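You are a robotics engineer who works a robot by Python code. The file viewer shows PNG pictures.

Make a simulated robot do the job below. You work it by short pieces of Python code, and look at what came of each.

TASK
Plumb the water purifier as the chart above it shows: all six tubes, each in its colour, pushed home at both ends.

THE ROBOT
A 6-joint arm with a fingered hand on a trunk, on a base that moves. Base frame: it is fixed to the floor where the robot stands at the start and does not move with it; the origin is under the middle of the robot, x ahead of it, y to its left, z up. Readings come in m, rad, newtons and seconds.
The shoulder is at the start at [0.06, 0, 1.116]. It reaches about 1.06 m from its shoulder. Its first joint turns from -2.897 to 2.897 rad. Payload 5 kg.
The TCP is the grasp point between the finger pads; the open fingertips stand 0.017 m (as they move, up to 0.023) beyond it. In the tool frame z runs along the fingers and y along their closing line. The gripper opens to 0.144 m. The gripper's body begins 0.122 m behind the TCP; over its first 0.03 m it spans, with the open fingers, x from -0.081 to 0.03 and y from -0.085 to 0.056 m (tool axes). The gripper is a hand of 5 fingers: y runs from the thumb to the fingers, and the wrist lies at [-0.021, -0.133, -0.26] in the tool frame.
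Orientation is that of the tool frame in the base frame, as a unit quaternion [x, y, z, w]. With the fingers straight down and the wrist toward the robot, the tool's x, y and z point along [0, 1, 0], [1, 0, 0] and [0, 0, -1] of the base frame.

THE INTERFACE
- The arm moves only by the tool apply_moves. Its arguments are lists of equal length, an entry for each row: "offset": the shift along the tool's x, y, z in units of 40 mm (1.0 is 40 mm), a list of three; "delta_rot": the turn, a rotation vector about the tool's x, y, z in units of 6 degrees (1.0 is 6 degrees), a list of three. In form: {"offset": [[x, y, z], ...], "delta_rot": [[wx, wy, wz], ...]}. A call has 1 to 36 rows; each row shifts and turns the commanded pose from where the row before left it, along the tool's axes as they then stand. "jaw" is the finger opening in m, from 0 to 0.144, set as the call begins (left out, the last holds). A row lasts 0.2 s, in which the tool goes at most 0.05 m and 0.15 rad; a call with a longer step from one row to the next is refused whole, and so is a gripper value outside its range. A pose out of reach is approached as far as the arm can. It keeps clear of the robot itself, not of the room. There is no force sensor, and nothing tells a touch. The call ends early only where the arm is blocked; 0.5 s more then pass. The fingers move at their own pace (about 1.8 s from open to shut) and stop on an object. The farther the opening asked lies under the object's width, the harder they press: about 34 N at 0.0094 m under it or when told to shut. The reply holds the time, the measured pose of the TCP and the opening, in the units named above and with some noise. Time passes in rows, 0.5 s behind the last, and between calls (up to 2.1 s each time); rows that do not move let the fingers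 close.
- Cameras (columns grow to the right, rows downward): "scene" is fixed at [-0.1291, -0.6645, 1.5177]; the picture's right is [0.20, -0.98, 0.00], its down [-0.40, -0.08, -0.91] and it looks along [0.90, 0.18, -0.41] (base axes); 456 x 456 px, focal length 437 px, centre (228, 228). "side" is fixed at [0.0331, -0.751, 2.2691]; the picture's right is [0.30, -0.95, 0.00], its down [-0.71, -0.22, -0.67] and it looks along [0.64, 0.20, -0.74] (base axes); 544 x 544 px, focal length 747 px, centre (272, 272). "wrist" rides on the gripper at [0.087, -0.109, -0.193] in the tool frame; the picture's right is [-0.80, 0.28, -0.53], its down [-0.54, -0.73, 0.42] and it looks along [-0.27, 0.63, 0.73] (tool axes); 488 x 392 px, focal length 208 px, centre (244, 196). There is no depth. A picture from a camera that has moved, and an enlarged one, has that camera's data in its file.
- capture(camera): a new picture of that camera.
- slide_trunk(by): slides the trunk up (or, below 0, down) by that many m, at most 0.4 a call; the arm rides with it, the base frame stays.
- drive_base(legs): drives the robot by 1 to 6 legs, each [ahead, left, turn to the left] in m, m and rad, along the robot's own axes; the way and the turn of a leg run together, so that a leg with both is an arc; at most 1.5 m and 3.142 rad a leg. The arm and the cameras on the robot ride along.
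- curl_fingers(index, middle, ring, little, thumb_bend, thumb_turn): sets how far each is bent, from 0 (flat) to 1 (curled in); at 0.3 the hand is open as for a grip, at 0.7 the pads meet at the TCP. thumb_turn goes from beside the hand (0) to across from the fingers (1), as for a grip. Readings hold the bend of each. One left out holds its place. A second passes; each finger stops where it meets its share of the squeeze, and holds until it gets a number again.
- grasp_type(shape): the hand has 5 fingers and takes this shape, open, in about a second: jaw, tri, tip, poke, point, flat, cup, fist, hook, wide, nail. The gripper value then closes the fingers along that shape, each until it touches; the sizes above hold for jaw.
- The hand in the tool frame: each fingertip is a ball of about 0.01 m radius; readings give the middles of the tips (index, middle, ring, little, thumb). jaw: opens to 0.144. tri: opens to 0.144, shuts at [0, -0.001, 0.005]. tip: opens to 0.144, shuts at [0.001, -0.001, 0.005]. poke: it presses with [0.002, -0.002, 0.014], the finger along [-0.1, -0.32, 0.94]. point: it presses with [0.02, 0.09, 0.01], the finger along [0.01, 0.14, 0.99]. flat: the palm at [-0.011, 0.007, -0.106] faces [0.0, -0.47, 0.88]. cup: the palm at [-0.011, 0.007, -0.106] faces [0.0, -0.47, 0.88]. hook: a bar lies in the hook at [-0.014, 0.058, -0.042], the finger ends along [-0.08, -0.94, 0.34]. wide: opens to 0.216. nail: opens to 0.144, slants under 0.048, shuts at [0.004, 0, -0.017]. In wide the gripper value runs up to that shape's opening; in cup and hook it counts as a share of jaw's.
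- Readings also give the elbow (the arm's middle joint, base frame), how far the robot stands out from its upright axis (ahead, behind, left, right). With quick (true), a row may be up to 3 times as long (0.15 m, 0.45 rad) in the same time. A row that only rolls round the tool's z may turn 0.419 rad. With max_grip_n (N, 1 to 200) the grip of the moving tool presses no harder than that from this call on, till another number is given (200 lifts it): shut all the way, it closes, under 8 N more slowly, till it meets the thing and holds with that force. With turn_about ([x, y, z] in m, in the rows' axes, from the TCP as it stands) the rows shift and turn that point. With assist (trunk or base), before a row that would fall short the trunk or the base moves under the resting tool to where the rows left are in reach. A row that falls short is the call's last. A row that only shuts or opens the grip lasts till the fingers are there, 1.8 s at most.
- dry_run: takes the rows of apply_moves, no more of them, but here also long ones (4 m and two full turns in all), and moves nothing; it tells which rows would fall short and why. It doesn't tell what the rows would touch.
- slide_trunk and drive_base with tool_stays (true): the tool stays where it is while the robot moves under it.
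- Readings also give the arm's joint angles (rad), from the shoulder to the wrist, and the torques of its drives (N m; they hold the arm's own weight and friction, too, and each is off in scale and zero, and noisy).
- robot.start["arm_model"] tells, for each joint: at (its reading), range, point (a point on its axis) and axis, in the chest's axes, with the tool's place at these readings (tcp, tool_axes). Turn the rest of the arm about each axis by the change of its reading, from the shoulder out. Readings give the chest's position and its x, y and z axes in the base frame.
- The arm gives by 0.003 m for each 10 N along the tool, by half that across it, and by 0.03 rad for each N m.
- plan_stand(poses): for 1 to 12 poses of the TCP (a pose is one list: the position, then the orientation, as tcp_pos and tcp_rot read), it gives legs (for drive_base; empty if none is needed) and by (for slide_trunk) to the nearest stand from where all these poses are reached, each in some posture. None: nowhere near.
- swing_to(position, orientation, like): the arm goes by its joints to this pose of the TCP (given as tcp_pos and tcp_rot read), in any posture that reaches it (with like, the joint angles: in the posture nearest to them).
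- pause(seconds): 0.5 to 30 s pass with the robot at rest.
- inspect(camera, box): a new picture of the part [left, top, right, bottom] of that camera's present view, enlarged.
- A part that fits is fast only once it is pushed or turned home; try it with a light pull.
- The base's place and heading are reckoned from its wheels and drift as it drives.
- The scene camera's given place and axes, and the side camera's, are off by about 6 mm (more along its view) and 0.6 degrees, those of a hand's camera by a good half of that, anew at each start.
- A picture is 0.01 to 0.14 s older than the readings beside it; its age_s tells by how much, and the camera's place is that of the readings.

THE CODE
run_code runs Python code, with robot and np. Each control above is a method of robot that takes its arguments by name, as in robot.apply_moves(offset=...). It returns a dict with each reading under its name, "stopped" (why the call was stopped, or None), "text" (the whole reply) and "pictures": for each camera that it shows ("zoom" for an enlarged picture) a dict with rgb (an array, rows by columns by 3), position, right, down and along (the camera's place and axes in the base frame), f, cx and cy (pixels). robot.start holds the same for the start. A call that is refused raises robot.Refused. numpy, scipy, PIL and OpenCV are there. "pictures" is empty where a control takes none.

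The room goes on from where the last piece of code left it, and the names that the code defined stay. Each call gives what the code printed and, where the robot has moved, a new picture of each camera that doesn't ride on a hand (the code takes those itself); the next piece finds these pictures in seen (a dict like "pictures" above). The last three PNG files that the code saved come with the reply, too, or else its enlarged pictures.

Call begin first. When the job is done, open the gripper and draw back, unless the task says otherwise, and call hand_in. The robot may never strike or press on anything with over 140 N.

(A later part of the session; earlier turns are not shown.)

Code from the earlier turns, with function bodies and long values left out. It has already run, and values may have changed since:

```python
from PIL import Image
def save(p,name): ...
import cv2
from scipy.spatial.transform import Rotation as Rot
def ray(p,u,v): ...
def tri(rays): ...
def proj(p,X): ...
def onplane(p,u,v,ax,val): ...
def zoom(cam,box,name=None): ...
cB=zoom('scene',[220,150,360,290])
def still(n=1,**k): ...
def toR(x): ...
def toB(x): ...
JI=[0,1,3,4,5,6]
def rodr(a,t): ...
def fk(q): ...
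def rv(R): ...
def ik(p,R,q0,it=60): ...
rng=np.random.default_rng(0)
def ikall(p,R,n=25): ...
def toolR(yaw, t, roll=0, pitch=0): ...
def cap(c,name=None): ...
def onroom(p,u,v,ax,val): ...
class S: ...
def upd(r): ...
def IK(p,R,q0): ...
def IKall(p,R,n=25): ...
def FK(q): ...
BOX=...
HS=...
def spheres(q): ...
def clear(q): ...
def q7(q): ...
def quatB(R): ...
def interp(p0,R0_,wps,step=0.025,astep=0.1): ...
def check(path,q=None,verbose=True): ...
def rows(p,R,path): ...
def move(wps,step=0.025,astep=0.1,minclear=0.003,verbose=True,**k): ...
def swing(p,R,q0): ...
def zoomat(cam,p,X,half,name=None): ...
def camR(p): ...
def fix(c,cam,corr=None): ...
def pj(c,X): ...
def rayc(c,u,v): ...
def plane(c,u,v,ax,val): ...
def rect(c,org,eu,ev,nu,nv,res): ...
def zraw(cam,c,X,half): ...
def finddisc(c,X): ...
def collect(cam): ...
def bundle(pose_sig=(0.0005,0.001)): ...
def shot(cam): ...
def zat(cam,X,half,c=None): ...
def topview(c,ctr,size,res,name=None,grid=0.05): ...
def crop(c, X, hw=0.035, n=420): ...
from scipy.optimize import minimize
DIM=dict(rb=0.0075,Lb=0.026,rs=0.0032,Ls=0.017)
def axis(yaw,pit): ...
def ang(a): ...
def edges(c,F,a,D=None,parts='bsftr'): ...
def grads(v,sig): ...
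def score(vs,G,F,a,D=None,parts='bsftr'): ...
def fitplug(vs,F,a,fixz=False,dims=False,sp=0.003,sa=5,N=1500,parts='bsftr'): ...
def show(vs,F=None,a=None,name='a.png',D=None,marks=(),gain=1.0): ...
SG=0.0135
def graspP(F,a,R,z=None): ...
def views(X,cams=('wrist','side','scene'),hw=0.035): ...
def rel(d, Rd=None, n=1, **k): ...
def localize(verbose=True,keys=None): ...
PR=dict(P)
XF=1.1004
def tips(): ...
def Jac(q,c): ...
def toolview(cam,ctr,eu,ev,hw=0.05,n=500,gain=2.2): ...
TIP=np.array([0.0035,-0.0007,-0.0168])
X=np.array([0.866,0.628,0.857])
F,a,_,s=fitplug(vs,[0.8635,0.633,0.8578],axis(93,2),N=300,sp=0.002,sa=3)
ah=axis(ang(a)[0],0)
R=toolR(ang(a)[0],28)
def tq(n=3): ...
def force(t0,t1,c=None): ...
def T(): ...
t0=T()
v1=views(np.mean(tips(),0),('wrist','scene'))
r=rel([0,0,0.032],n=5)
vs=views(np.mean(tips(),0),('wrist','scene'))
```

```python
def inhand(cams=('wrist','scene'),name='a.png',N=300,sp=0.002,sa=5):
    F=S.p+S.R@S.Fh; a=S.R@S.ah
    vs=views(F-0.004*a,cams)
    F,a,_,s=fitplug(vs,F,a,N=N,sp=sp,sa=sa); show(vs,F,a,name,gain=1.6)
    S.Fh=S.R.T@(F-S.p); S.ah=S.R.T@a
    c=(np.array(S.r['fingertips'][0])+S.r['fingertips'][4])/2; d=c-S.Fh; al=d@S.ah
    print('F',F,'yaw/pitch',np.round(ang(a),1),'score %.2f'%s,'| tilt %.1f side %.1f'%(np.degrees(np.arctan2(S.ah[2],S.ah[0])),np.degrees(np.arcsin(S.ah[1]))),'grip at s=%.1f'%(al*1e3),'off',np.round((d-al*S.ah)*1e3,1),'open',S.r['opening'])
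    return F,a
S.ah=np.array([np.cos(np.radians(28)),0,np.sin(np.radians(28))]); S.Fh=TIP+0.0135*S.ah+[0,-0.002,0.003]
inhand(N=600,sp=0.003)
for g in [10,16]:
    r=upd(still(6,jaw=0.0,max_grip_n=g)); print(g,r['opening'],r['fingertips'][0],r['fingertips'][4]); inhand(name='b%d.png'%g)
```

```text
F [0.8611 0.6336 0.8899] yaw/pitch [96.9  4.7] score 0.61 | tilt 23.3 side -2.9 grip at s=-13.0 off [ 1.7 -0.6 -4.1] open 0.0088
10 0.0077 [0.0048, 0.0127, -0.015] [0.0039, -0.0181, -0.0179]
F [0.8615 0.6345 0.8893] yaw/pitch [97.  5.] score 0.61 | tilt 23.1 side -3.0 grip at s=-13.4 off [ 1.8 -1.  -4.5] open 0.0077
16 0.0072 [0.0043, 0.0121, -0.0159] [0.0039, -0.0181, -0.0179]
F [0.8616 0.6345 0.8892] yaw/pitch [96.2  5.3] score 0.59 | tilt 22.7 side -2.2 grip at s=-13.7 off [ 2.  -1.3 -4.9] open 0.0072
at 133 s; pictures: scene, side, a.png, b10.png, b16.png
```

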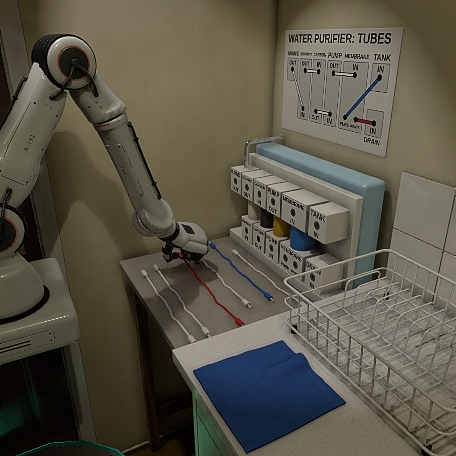

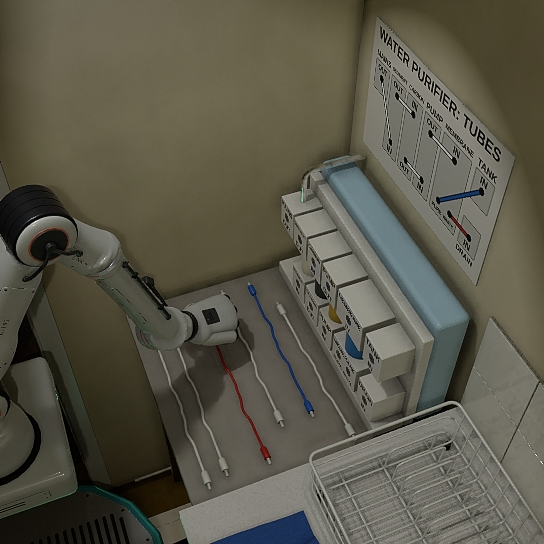

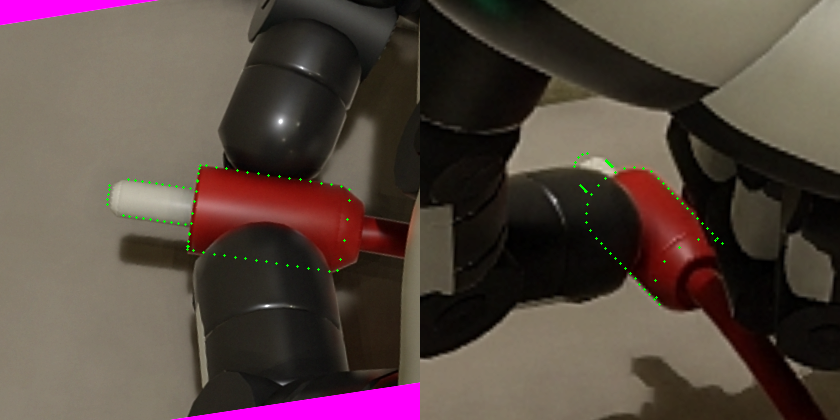

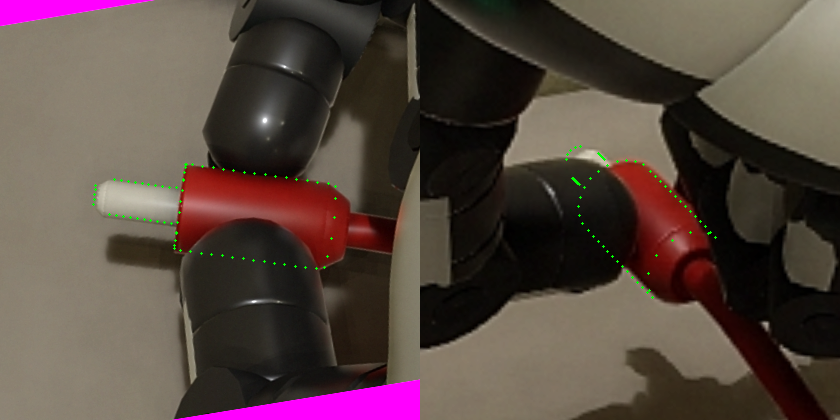

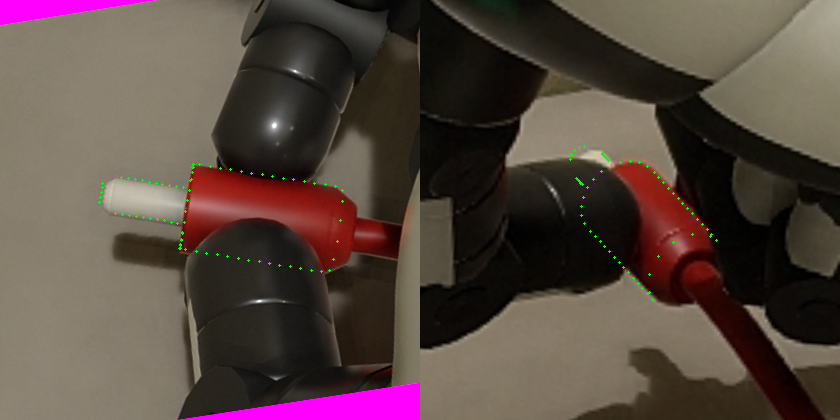

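```python
r=upd(still(2,jaw=0.0,max_grip_n=12))
move([(S.p+[0.0,-0.02,0.09],S.R)],step=0.012)
inhand(sa=10,N=800)
z=zoom('scene',[110,170,310,370],'b.png')
```

```text
path 8 worst (0.049, 'th1', 'table', 0) maxjump 0.08 limit margin 0.19 qend [-0.16  0.21  2.37 -0.97 -0.43  1.54]
at [0.8652 0.6071 0.965 ] err mm [ 0.5  2.4 -1.4] deg [-0.08  0.11  0.14] open 0.0056
F [0.8618 0.6174 0.9762] yaw/pitch [92.3  7.7] score 0.63 | tilt 20.3 side 1.8 grip at s=-13.5 off [ 2.6  0.2 -7.1] open 0.0056
at 135 s; pictures: scene, side, a.png, b.png
```

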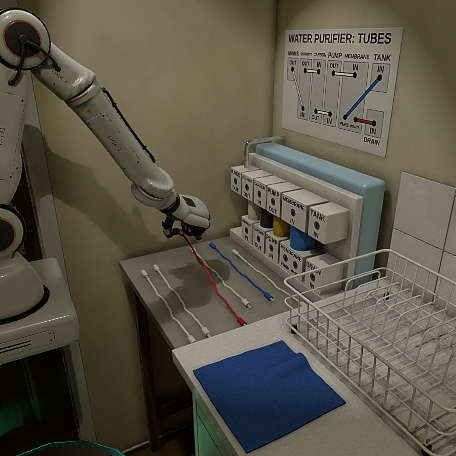

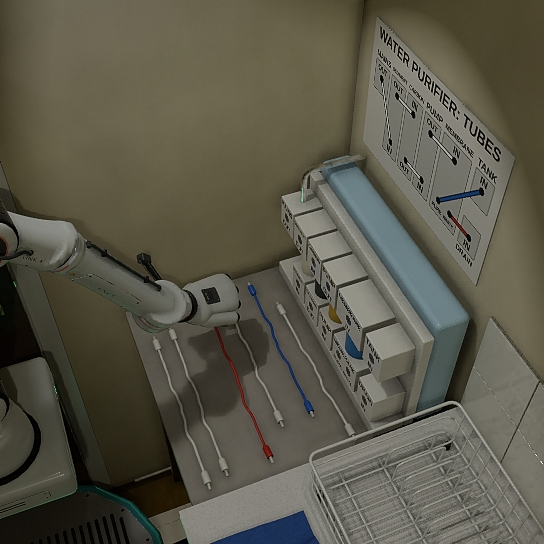

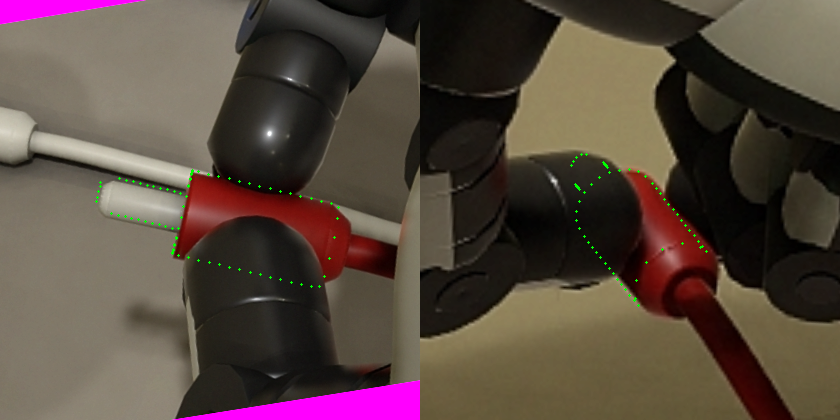

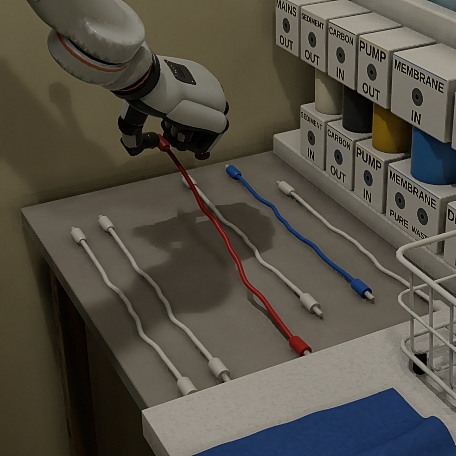

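```python
move([(S.p+[0.0,0.02,-0.112],S.R)],step=0.02,jaw=0.0,max_grip_n=5)
inhand(sa=10,N=800); print(tips())
```

```text
path 6 worst (0.014, 'idx1', 'table', 5) maxjump 0.12 limit margin 0.20 qend [-0.22  0.55  2.31 -0.41 -0.64  1.09]
at [0.8639 0.6263 0.8529] err mm [-1.3 -0.8 -0.1] deg [0.16 0.04 0.16] open 0.0044
F [0.8599 0.6348 0.8657] yaw/pitch [93.2  7.1] score 0.58 | tilt 21.1 side 1.1 grip at s=-11.8 off [ 1.7  0.7 -4.3] open 0.0044
[array([0.8753, 0.6246, 0.8678]), array([0.8471, 0.6206, 0.87  ])]
at 137 s; pictures: scene, side, a.png
```

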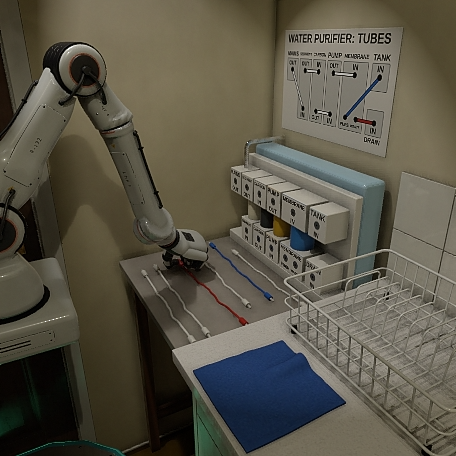

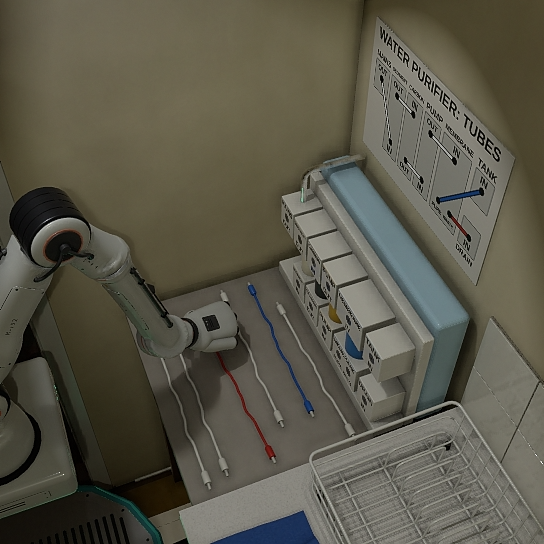

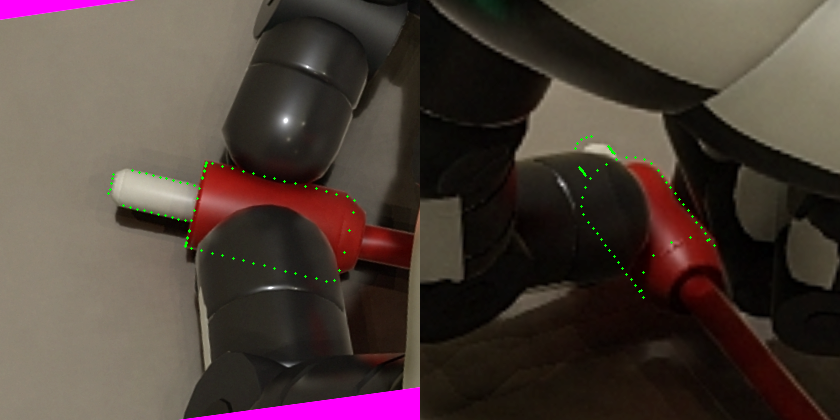

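```python
rel([0,0,0.012],n=2)
for g in [10,20,20,30,30]:
    r=upd(still(10,jaw=0.0,max_grip_n=g)); print(g,r['opening'],r['fingertips'][0],r['fingertips'][4])
S.Fh=S.Fh+[0,0,0.003]
inhand(sa=8,N=800);
```

```text
10 0.0044 [0.0047, 0.0114, -0.0143] [0.0039, -0.0182, -0.0178]
20 0.0033 [0.0047, 0.0114, -0.0143] [0.0041, -0.0157, -0.0167]
20 0.0033 [0.0047, 0.0114, -0.0143] [0.0041, -0.0157, -0.0167]
30 0.0032 [0.0047, 0.0114, -0.0143] [0.0041, -0.0157, -0.0167]
30 0.0032 [0.0047, 0.0114, -0.0143] [0.0041, -0.0157, -0.0167]
F [0.8644 0.6373 0.8711] yaw/pitch [96.2  6.4] score 0.57 | tilt 21.7 side -2.1 grip at s=-13.3 off [  4.2  -3.  -11. ] open 0.0032
at 148 s; pictures: scene, side, a.png
```

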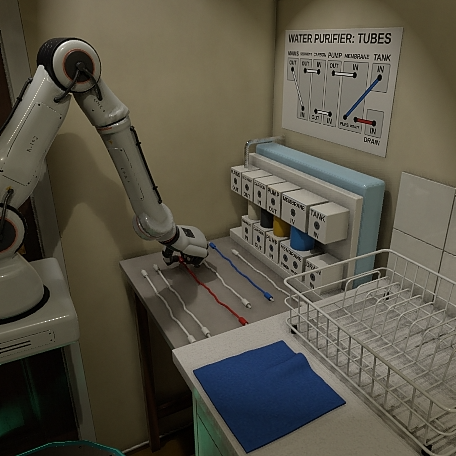

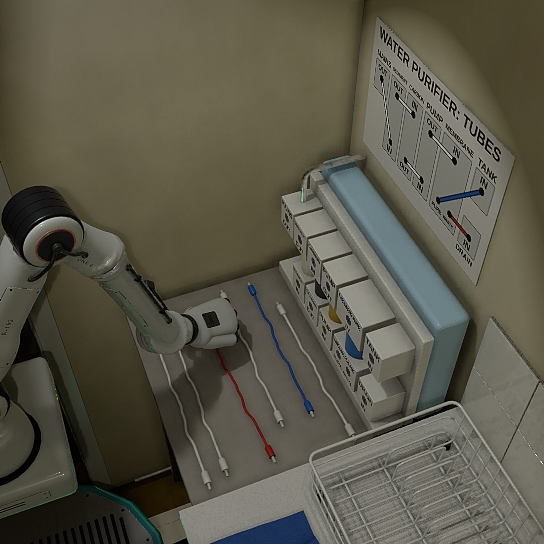

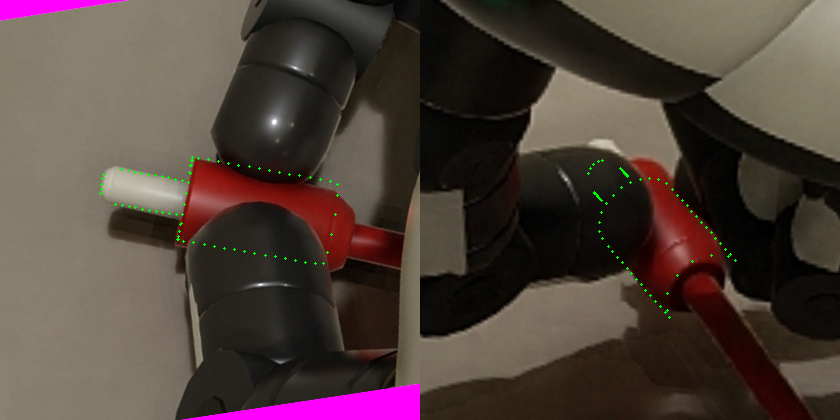

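```python
upd(still(1,jaw=0.0,max_grip_n=22))
S.Fh=TIP+0.0135*S.ah+np.array([-0.003,0,0.007])
move([([0.88,0.56,0.98],toolR(92,38)),([0.90,0.47,1.12],toolR(88,55))],step=0.015)
z=zoom('scene',[110,120,330,340],'b.png'); print(S.r['opening'])
```

```text
path 21 worst (0.039, 'idx1', 'table', 0) maxjump 0.08 limit margin 0.21 qend [ 0.37  0.15  2.22 -1.35 -1.13  2.37]
at [0.9007 0.4684 1.1217] err mm [ 0.7 -1.6  1.7] deg [-0.03 -0.13 -0.25] open 0.0028
0.0028
at 154 s; pictures: scene, side, b.png
```

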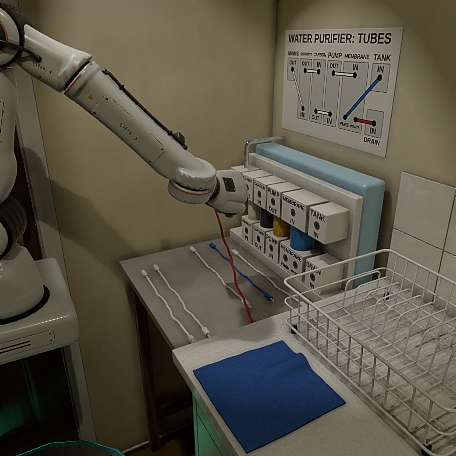

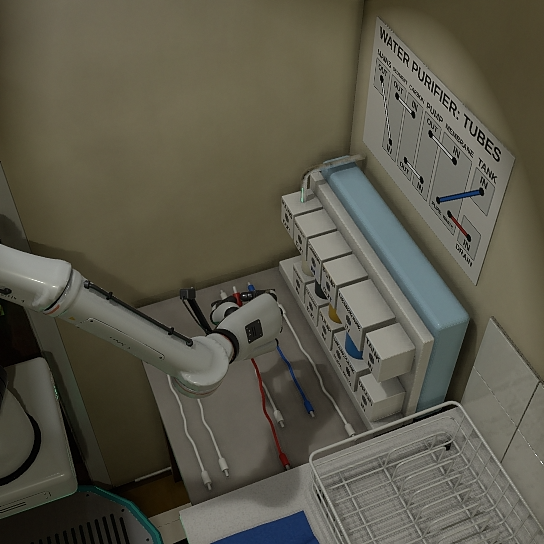

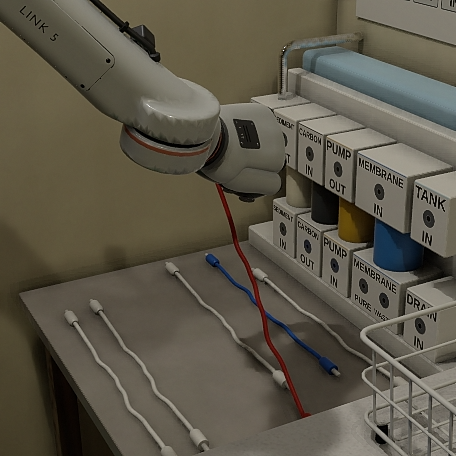

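```python
for t in (55,65):
  for z in (1.20,1.23):
    wps=[([0.94,0.50,z],toolR(80,t)),([1.0,0.48,z],toolR(40,t)),([1.03,0.45,z],toolR(0,t)),([1.03,0.42,z],toolR(-20,t,10)),([1.03,0.40,1.12],toolR(-20,t-10,5)),([1.04,0.28,0.96],toolR(-5,30))]
    print(t,z); check(interp(S.p,S.R,wps))
```

```text
55 1.2
path 35 worst (0.052, 'th1', 'blocks', 34) maxjump 0.91 limit margin 0.27 qend [-0.06  0.56  1.85  2.14 -0.89 -0.05]
55 1.23
path 37 worst (0.052, 'th1', 'blocks', 36) maxjump 1.43 limit margin 0.30 qend [-0.06  0.56  1.85  2.14 -0.89 -0.05]
65 1.2
path 35 worst (0.052, 'th1', 'blocks', 34) maxjump 0.43 limit margin 0.19 qend [-0.06  0.56  1.85  2.14 -0.89 -0.05]
65 1.23
path 37 worst (0.052, 'th1', 'blocks', 36) maxjump 0.55 limit margin 0.22 qend [-0.06  0.56  1.85  2.14 -0.89 -0.05]
at 154 s; pictures: none, as the robot has not moved
```

```python
t=65;z=1.21
move([([0.93,0.48,z],toolR(84,t))],step=0.015,astep=0.06)
zoom('scene',[110,120,330,340],'a.png')
move([([1.0,0.48,z],toolR(40,t)),([1.03,0.45,z],toolR(0,t)),([1.03,0.42,z],toolR(-20,t,10))],step=0.015,astep=0.05)
upd(robot.pause(seconds=1.5))
zoom('scene',[110,120,330,340],'b.png'); print(S.r['opening'])
```

```text
path 7 worst (0.142, 'idx2', 'blocks', 0) maxjump 0.04 limit margin 0.35 qend [ 0.35  0.09  2.15 -1.26 -1.2   2.61]
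at [0.9303 0.4816 1.2071] err mm [ 0.3  1.6 -2.9] deg [-0.1   0.2   0.35] open 0.0028
path 38 worst (0.09, 'w6', 'wall', 37) maxjump 0.24 limit margin 0.20 qend [-0.45  0.28  1.84  2.32 -1.45  0.75]
at [1.0295 0.4197 1.209 ] err mm [-0.5 -0.3 -1. ] deg [ 0.09  0.25 -0.37] open 0.0027
0.0027
at 168 s; pictures: scene, side, a.png, b.png
```

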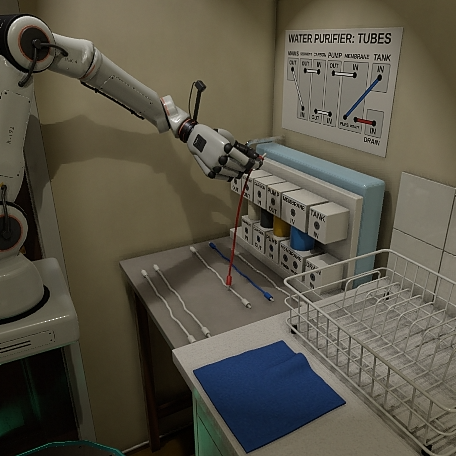

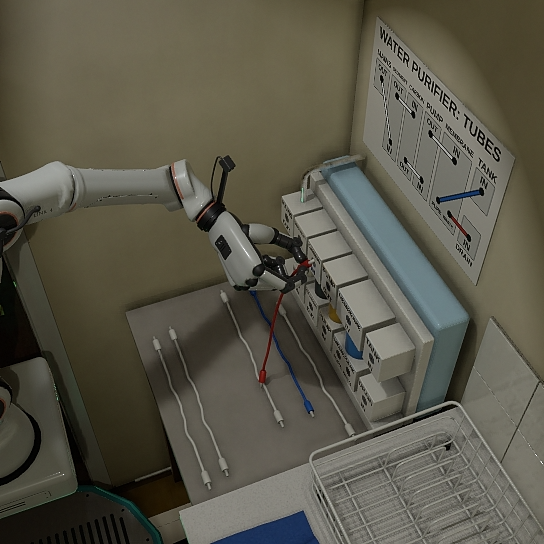

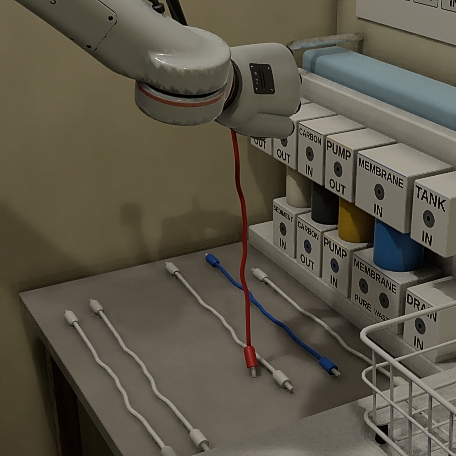

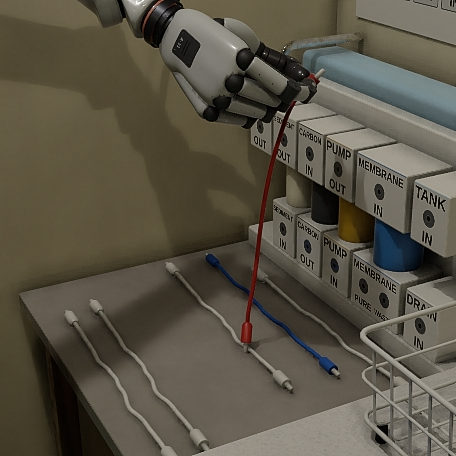

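```python
sc=shot('scene');sd=shot('side')
E=tri([rayc(sc,229,289),rayc(sd,261,388)]); print(E)
E=E[0]; d=np.array([0.855,0.53,0])-[E[0],E[1],0]; p1=S.p+d+[0,0,0.015]; print(p1)
move([(S.p+[0,0,0.015],S.R),(p1,toolR(-20,65,15))],step=0.012,astep=0.05)
upd(robot.pause(seconds=1.0))
move([(p1+[0.0,-0.02,-0.05],toolR(-20,60,15)),([1.0,0.39,1.10],toolR(-20,50,10))],step=0.012,astep=0.05)
zoom('scene',[110,120,330,340],'b.png'); print(S.r['opening'])
```

```text
(array([0.9265, 0.4168, 0.8596]), [0.0004892971262563649, 0.0004892971262563326])
[0.9579 0.5328 1.2242]
path 14 worst (-0.013, 'w6', 'wall', 13) maxjump 0.02 limit margin 0.31 qend [-0.7   0.23  1.85  2.55 -1.67  0.94]
Traceback (most recent call last):
  File "code40", line 5, in <module>
    move([(S.p+[0,0,0.015],S.R),(p1,toolR(-20,65,15))],step=0.012,astep=0.05)
    ~~~~^^^^^^^^^^^^^^^^^^^^^^^^^^^^^^^^^^^^^^^^^^^^^^^^^^^^^^^^^^^^^^^^^^^^^
  File "code10", line 34, in move
    if not ok or worst[0]<minclear: raise RuntimeError('path refused %s'%(worst,))
                                    ^^^^^^^^^^^^^^^^^^^^^^^^^^^^^^^^^^^^^^^^^^^^^^
RuntimeError: path refused (-0.013, 'w6', 'wall', 13)
at 168 s; pictures: none, as the robot has not moved
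```

```python
p1=np.array([0.965,0.49,1.228])
move([(S.p+[0,0,0.018],S.R),(p1,toolR(-15,65,30))],step=0.012,astep=0.05,minclear=0.03)
upd(robot.pause(seconds=1.0))
zoom('scene',[110,120,330,340],'b.png'); print(S.r['opening'])
```

```text
path 10 worst (0.081, 'w6', 'wall', 8) maxjump 0.03 limit margin 0.45 qend [-0.56  0.02  2.03  2.41 -1.25  0.82]
at [0.9639 0.4904 1.2305] err mm [-1.1  0.4  2.5] deg [ 0.06 -0.48  0.17] open 0.0033
0.0033
at 173 s; pictures: scene, side, b.png
```

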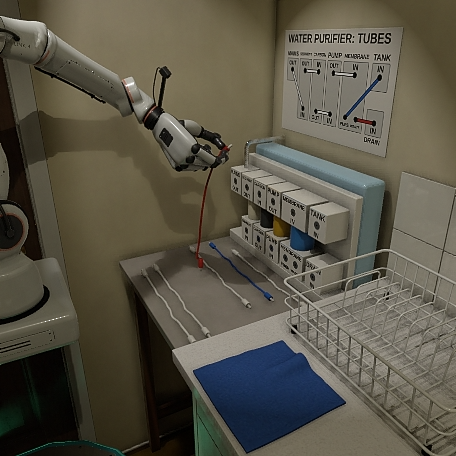

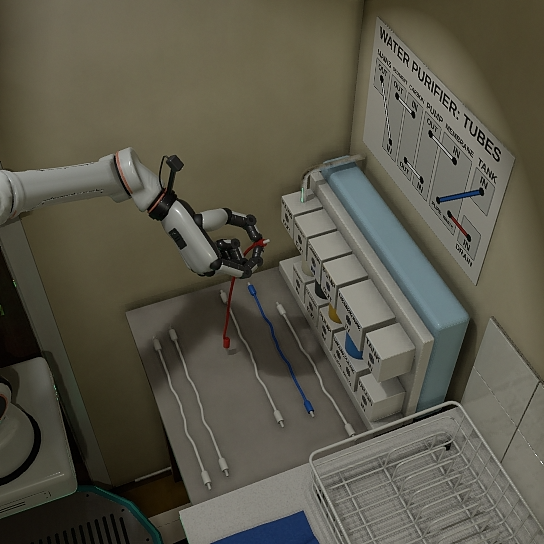

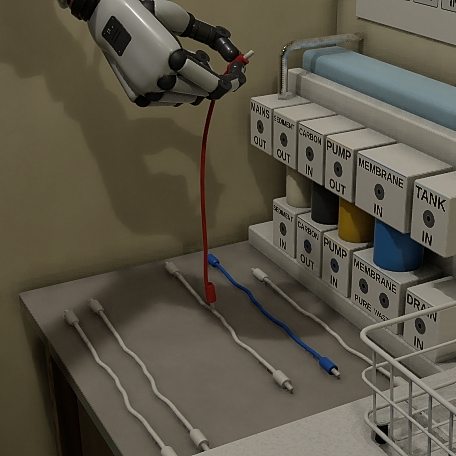

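```python
sc=shot('scene');sd=shot('side')
print(tri([rayc(sc,201,271),rayc(sd,225,352)]))
move([([0.97,0.47,1.185],toolR(-15,60,28)),([0.995,0.39,1.12],toolR(-15,50,20)),([1.02,0.32,1.03],toolR(-12,38,10))],step=0.012,astep=0.05,minclear=0.03)
zoom('scene',[130,170,330,370],'b.png'); print(S.r['opening'])
```

```text
(array([0.8854, 0.5256, 0.8761]), [0.004663649668478045, 0.004663649668478358])
path 24 worst (0.071, 'th1', 'blocks', 23) maxjump 0.04 limit margin 0.46 qend [-0.12  0.36  1.96  2.28 -0.89  0.08]
at [1.021  0.3208 1.0285] err mm [ 1.   0.8 -1.5] deg [-0.09 -0.3  -0.13] open 0.003
0.003
at 182 s; pictures: scene, side, b.png
```

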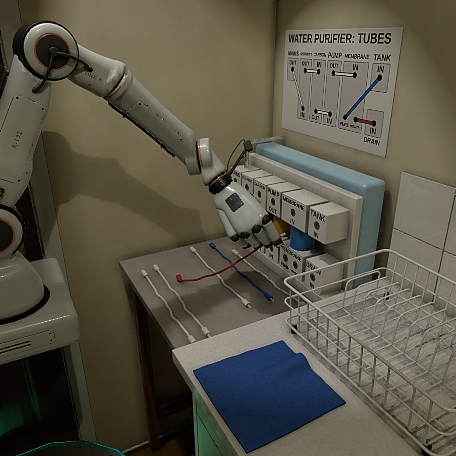

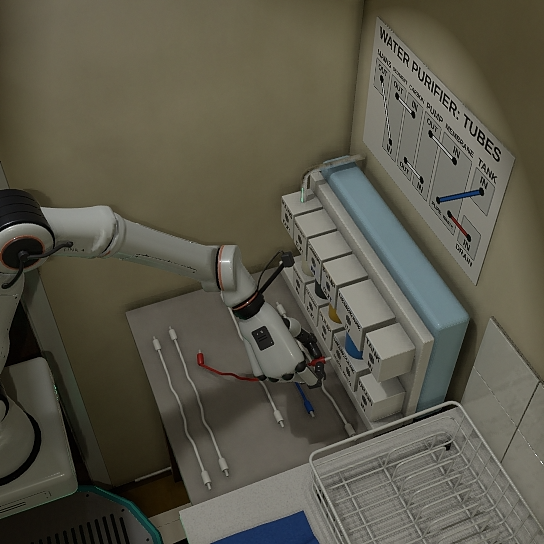

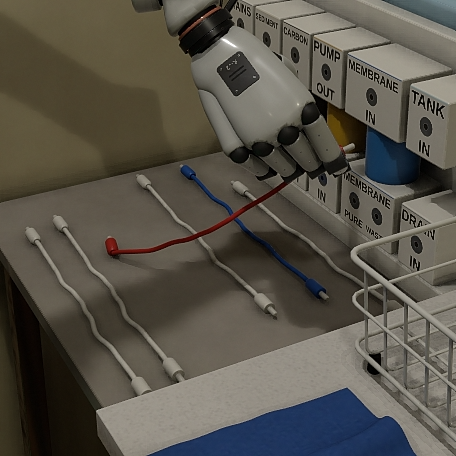

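```python
inhand(('wrist','side','scene'),sa=10,sp=0.003,N=1200);
```

```text
F [1.0271 0.3197 1.0414] yaw/pitch [-16.   21.5] score 0.62 | tilt 16.4 side -0.0 grip at s=-10.8 off [ 2.   0.2 -6.7] open 0.003
at 182 s; pictures: a.png
```

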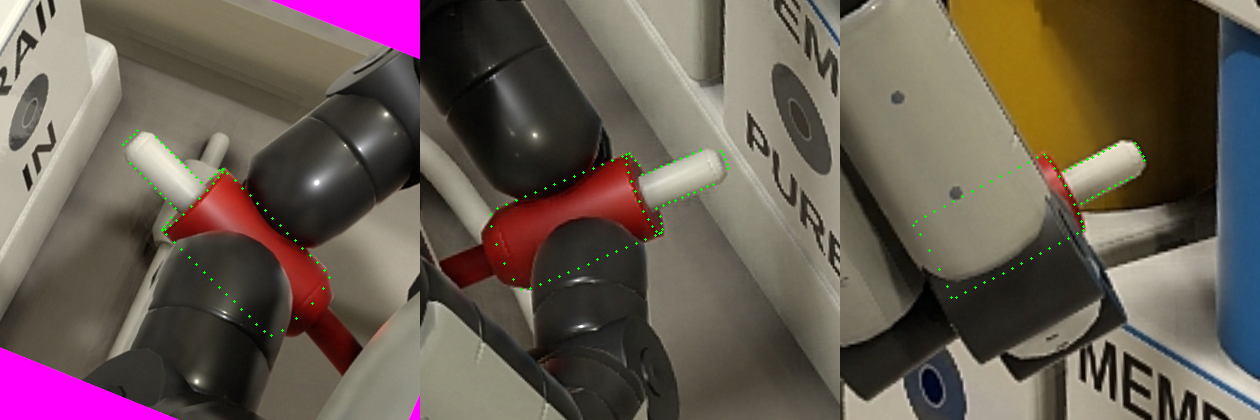

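```python
def faceview(c,ctr,size,res,name=None,grid=0.05):
    n=int(size/res); im=rect(c,ctr,[0,-1,0],[0,0,-1],n,n,res).copy()
    for g in np.arange(np.ceil((ctr[2]-size/2)/grid)*grid,ctr[2]+size/2,grid):
        v=int(n/2-(g-ctr[2])/res); cv2.line(im,(0,v),(n,v),(255,255,0),1); cv2.putText(im,'%.2f'%g,(10,v-3),0,0.35,(255,255,0),1)
    for g in np.arange(np.ceil((ctr[1]-size/2)/grid)*grid,ctr[1]+size/2,grid):
        u=int(n/2-(g-ctr[1])/res); cv2.line(im,(u,0),(u,8),(255,255,0),1); cv2.putText(im,'%.2f'%g,(u-14,20),0,0.35,(255,255,0),1)
    if name: Image.fromarray(im).save(name)
faceview(fix(camR(cB and zoom('scene',[215,140,385,310])),'scene'),[XF,0.33,1.02],0.35,0.0005,'a.png')
Xc=S.p+S.R@np.array(HS[0][1]); vs=views(Xc,('side','scene'),hw=0.06)
for v in vs:
    u=pj(v,Xc); v['rgb']=np.clip(v['rgb']*1.6,0,255).astype(np.uint8).copy(); cv2.circle(v['rgb'],(int(u[0]),int(u[1])),int(0.025/0.12*420),(255,255,0),1)
show(vs,name='b.png')
```

```text
at 182 s; pictures: a.png, b.png
```

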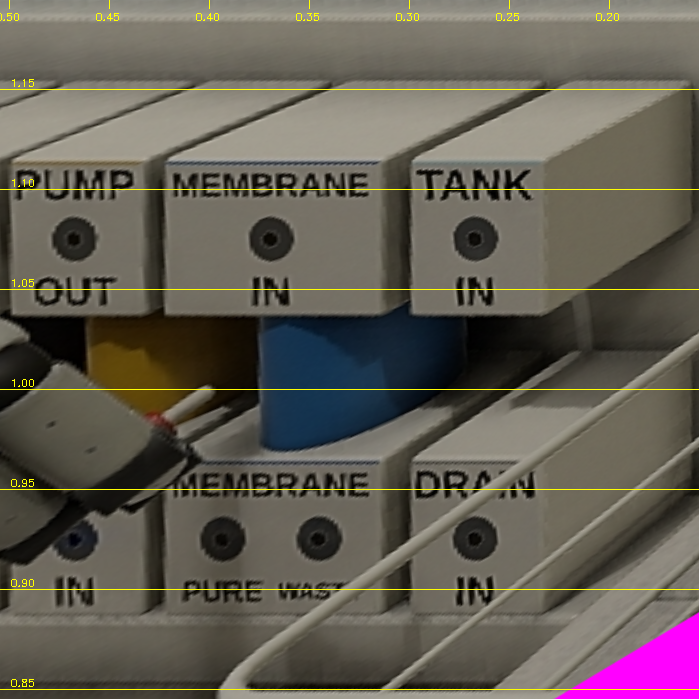

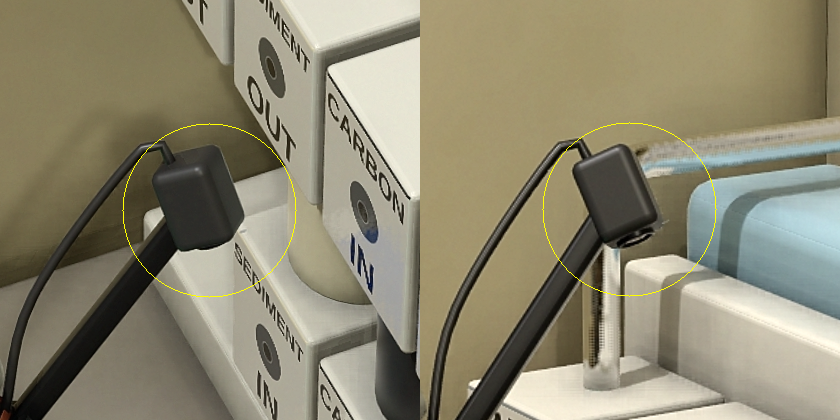

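```python
HS[0]=('cam',[0.091,-0.118,-0.204],0.018); BOX['blocks']=([XF,0.22,0.8],[1.32,0.76,1.115])
HS[3]=('knuck',[0.012,0.033,-0.105],0.021)
def holdR(roll,yaw=0,pitch=0):
    a=S.ah/np.linalg.norm(S.ah); y=np.array([0,1.,0])-a*a[1]; y/=np.linalg.norm(y); Mh=np.array([a,y,np.cross(a,y)]).T
    return toolR(yaw,0,roll,pitch)@Mh.T
def holdP(F,R): return np.asarray(F)-R@S.Fh
def pre(port,gap,roll,**k):
    R=holdR(roll,**k); return (holdP(PR[port]-[DIM['Ls']+gap,0,0],R),R)
move([pre('drain',0.03,15)],step=0.012,astep=0.05)
F,a=inhand(('wrist','side','scene'),sa=8,sp=0.003,N=1000); print('tip rel port',(F+a*DIM['Ls']-PR['drain'])*1e3)
cap('wrist','b.png');
```

```text
path 11 worst (0.021, 'idx1', 'counter', 10) maxjump 0.09 limit margin 0.17 qend [ 0.1   0.65  1.67  2.69 -0.74 -0.87]
at [1.0457 0.2686 0.9148] err mm [-0.1  1.  -0.6] deg [0.05 0.29 0.28] open 0.003
F [1.0587 0.2708 0.9312] yaw/pitch [-3.   3.8] score 0.37 | tilt 11.7 side 2.0 grip at s=-12.9 off [ 0.3  4.7 -2.3] open 0.003
tip rel port [-27.667    2.6971   6.9944]
at 185 s; pictures: scene, side, a.png, b.png
```

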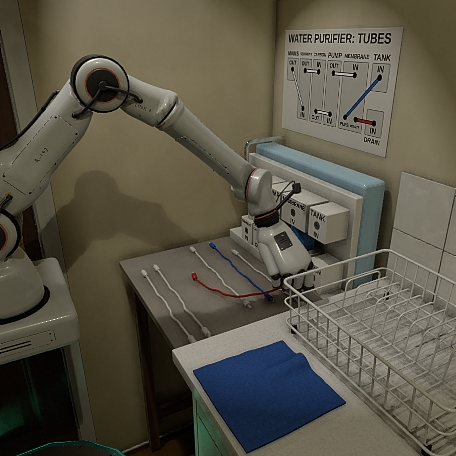

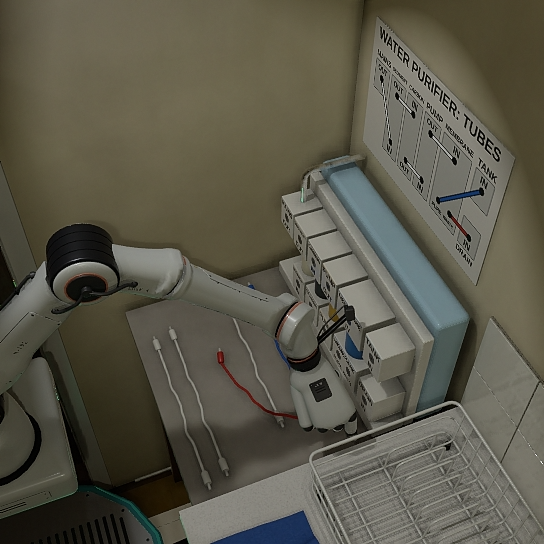

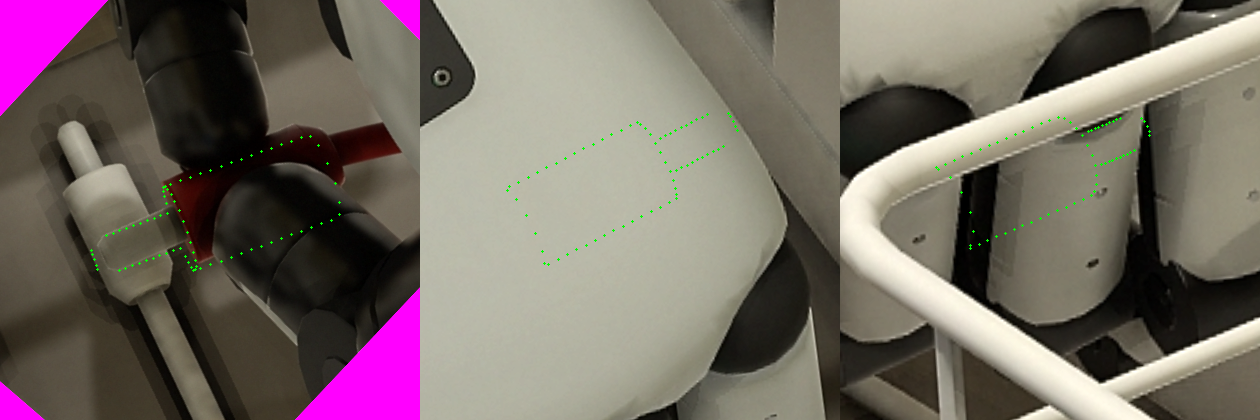

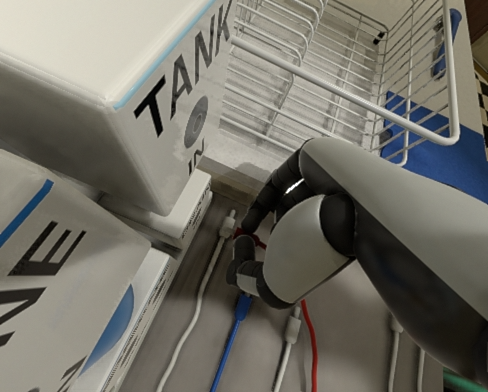

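```python
Rp=Rot.from_rotvec(np.radians([-0.09,-0.3,-0.13])).as_matrix()@toolR(-12,38,10)
S.Fh=Rp.T@(np.array([1.0271,0.3197,1.0414])-[1.021,0.3208,1.0285]); S.ah=Rp.T@axis(-16,21.5); print(S.Fh,S.ah)
CR=S.Fh-0.0108*S.ah; print('cradle',CR)
def totool(c):
    c=dict(c); c['o']=S.R.T@(c['o']-S.p); c['C']=S.R.T@c['C']; return c
def handview(hw=0.03,n=480):
    X=np.array([0.010,0,-0.007]); z=totool(zat('wrist',S.p+S.R@X,41))
    d=X-z['o'];L=np.linalg.norm(d);d/=L; rr=np.array([-1.,0,-0.3]); rr-=d*(rr@d); rr/=np.linalg.norm(rr); dn=np.cross(d,rr)
    return dict(o=z['o'],C=np.array([rr,dn,d]).T,f=L/(2*hw/n),cx=n/2,cy=n/2,rgb=rect(z,X,rr,dn,n,n,2*hw/n))
def hpose(x):
    s,tl,sd_,dy,dz=x; a=np.array([np.cos(np.radians(tl))*np.cos(np.radians(sd_)),np.sin(np.radians(sd_)),np.sin(np.radians(tl))*np.cos(np.radians(sd_))])
    return CR+np.array([0,dy,dz])*1e-3+s*1e-3*a,a
def hpar(F,a):
    s=(F[0]-CR[0])/a[0]; c=F-s*a
    return np.array([s*1e3,np.degrees(np.arctan2(a[2],a[0])),np.degrees(np.arcsin(a[1])),(c[1]-CR[1])*1e3,(c[2]-CR[2])*1e3])
def fithand(name='a.png',sig=(3,5,2,1.5,0.7),x0=None,N=800,v=None,gain=1.8,setit=True):
    v=handview() if v is None else v; x0=hpar(S.Fh,S.ah) if x0 is None else np.array(x0,float); sig=np.array(sig,float)
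    def cost(x,G): return -score([v],G,*hpose(x))+0.5*(((x-x0)/sig)**2).sum()*0.7
    G=[grads(v,4)]; C=x0+rng.normal(size=(N,5))*sig*0.9; C[0]=x0; cand=list(C[np.argsort([cost(x,G) for x in C])[:5]])
    for sg in (4,2):
        G=[grads(v,sg)]; out=[]
        for x in cand:
            s=minimize(cost,x,args=(G,),method='Nelder-Mead',options=dict(initial_simplex=np.vstack([x,x+np.diag([0.5,1.5,1.5,0.5,0.3])]),xatol=0.02,fatol=0.02,maxfev=800)); out.append((s.fun,s.x))
        out.sort(key=lambda t:t[0]); cand=[o[1] for o in out[:2]]
    x=cand[0]; F,a=hpose(x); sc_=score([v],G,F,a)/len(edges(v,F,a)[0])
    print('hand fit s,tilt,side,dy,dz',np.round(x,1),'score %.2f'%sc_,'open',S.r['opening'])
    if name: show([v],F,a,name,gain=gain)
    if setit: S.Fh,S.ah=F,a
    return x
v=handview(); show([v],S.Fh,S.ah,'b.png',gain=2.2)
fithand(v=v,gain=2.2)
pt,Rt,ap,n=localize()
print('tip rel port',(pt+Rt@(S.Fh+S.ah*DIM['Ls'])-PR['drain'])*1e3,ang(Rt@S.ah))
```

```text
[ 0.0127 -0.0024 -0.0061] [ 0.9589 -0.0008  0.2837]
cradle [ 0.0024 -0.0024 -0.0092]
hand fit s,tilt,side,dy,dz [12.1 18.   0.1  0.  -0.2] score 0.56 open 0.003
loc ['pure', 'waste', 'drain'] d mm [-1.2 -0.9  2.7] deg [-1.55 -0.07 -0.06] sd [0.1 0.1 0.5] rms 0.049
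tip rel port [-30.1045   0.5314   1.4346] (np.float64(0.4526998373342683), np.float64(-1.7775432874813801))
at 185 s; pictures: b.png, a.png
```

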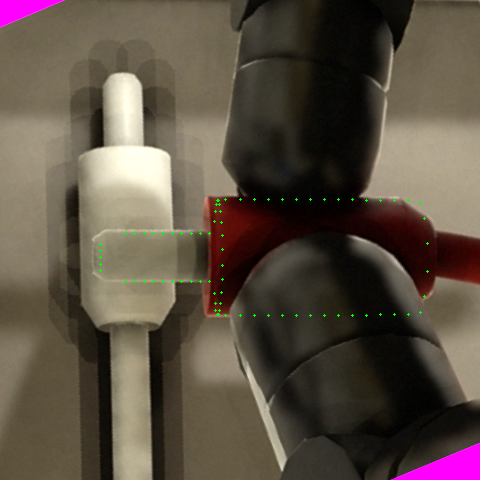

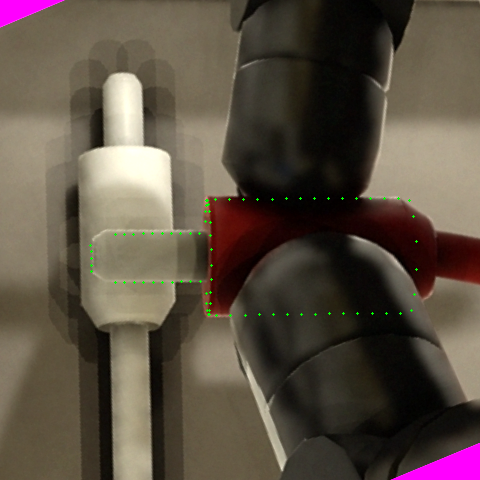

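```python
def tipw(): return S.p+S.R@(S.Fh+S.ah*DIM['Ls'])
move([pre('drain',0.006,15)],step=0.008,minclear=0.0)
e=PR['drain']-tipw(); e[0]=0; print(e); rel(e); print((tipw()-PR['drain'])*1e3)
rel([0.002,0,0]); t0=T()
for i in range(8):
    rel([0.0015,0,0]); f=force(t0,T()); print(np.round((tipw()-PR['drain'])*1e3,1),np.round(f,1))
    if f[0]<-6: break
cap('wrist','a.png'); show(views(PR['drain'],('wrist','side','scene')),name='b.png',gain=1.6,marks=[PR['drain']])
```

```text
path 3 worst (0.021, 'idx1', 'counter', 2) maxjump 0.02 limit margin 0.16 qend [ 0.1   0.69  1.6   2.69 -0.74 -0.86]
at [1.0677 0.2666 0.9159] err mm [-1.1 -0.9  0.7] deg [ 0.13 -0.   -0.19] open 0.0027
[ 0.      0.0011 -0.0007]
[-7.1911  0.1964 -0.3475]
[-3.4  0.3 -0.2] [ 0.4 -0.9  0.4]
[-2.2 -0.1 -0.2] [ 0.1 -0.2  0.6]
[-1.   0.   0.6] [0.  0.2 0.4]
[-0.2  1.5 -1.3] [ 1.  -0.8 -0.9]
[ 3.1  1.3 -2. ] [ 0.2 -0.   0.1]
[ 3.1 -0.5  0.3] [-1.4  0.9  0.5]
[ 4.7  1.3 -1.1] [-2.1  2.1  0.1]
[ 5.5  0.1 -2.1] [-4.   1.4  0.6]
at 193 s; pictures: scene, side, a.png, b.png
```

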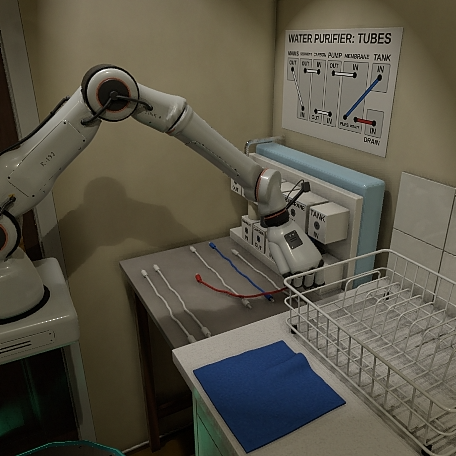

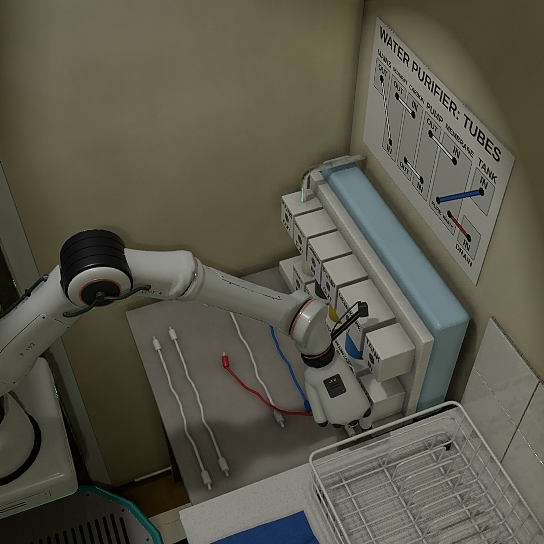

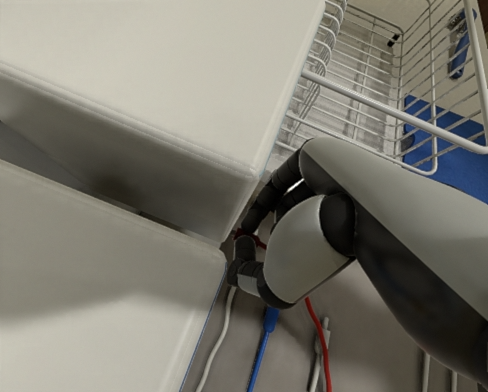

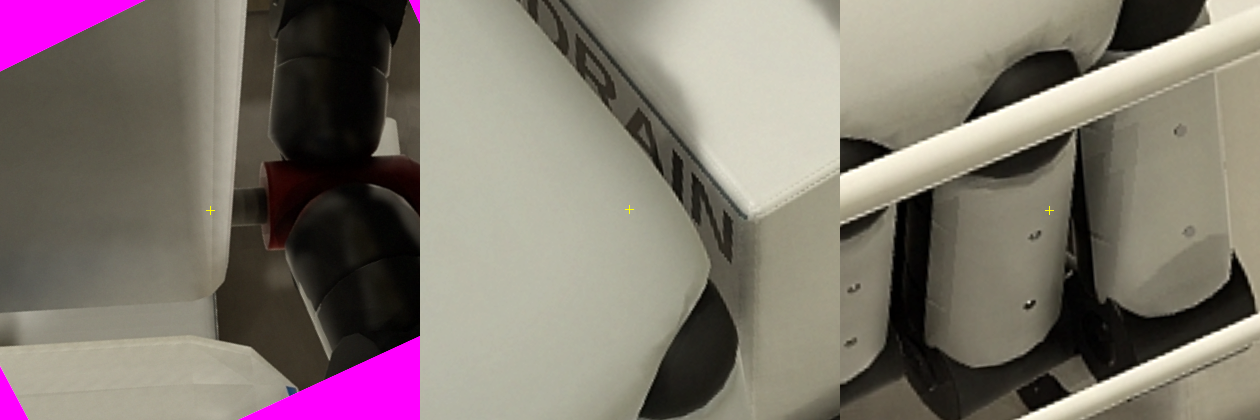

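```python
upd(still(1,jaw=0.0,max_grip_n=30))
for i in range(10):
    rel([0.0015,0,0]); f=force(t0,T()); print(np.round((tipw()-PR['drain'])*1e3,1),np.round(f,1),S.r['opening'])
    if f[0]<-16: break
v=handview(); show([v],S.Fh,S.ah,'a.png',gain=2.2); show(views(PR['drain'],('wrist','side','scene')),name='b.png',gain=1.6,marks=[PR['drain']])
```

```text
[ 5.8  0.3 -3.5] [-5.9  1.4  0.7] 0.0018
[ 8.1  0.3 -1.7] [-6.6  0.6  0.2] 0.0018
[ 8.1  0.3 -1.7] [-9.2  1.3 -0.3] 0.0014
[ 9.3  1.1 -1.5] [-10.3   0.2  -0.1] 0.0014
[ 9.6  0.4 -1.6] [-13.9   2.7   1.9] 0.0014
[10.2  0.4 -1.6] [-15.3   0.7   1.6] 0.0014
[11.6  0.3 -0.7] [-15.8   1.5   1. ] 0.0012
[15.6 -0.3 -1.2] [-11.6   1.8   1.5] 0.0012
[16.2 -0.3 -1.1] [-11.    1.3   0.8] 0.0012
[16.2 -0.3 -1.2] [-12.5   1.1   1.8] 0.0012
at 199 s; pictures: scene, side, a.png, b.png
```

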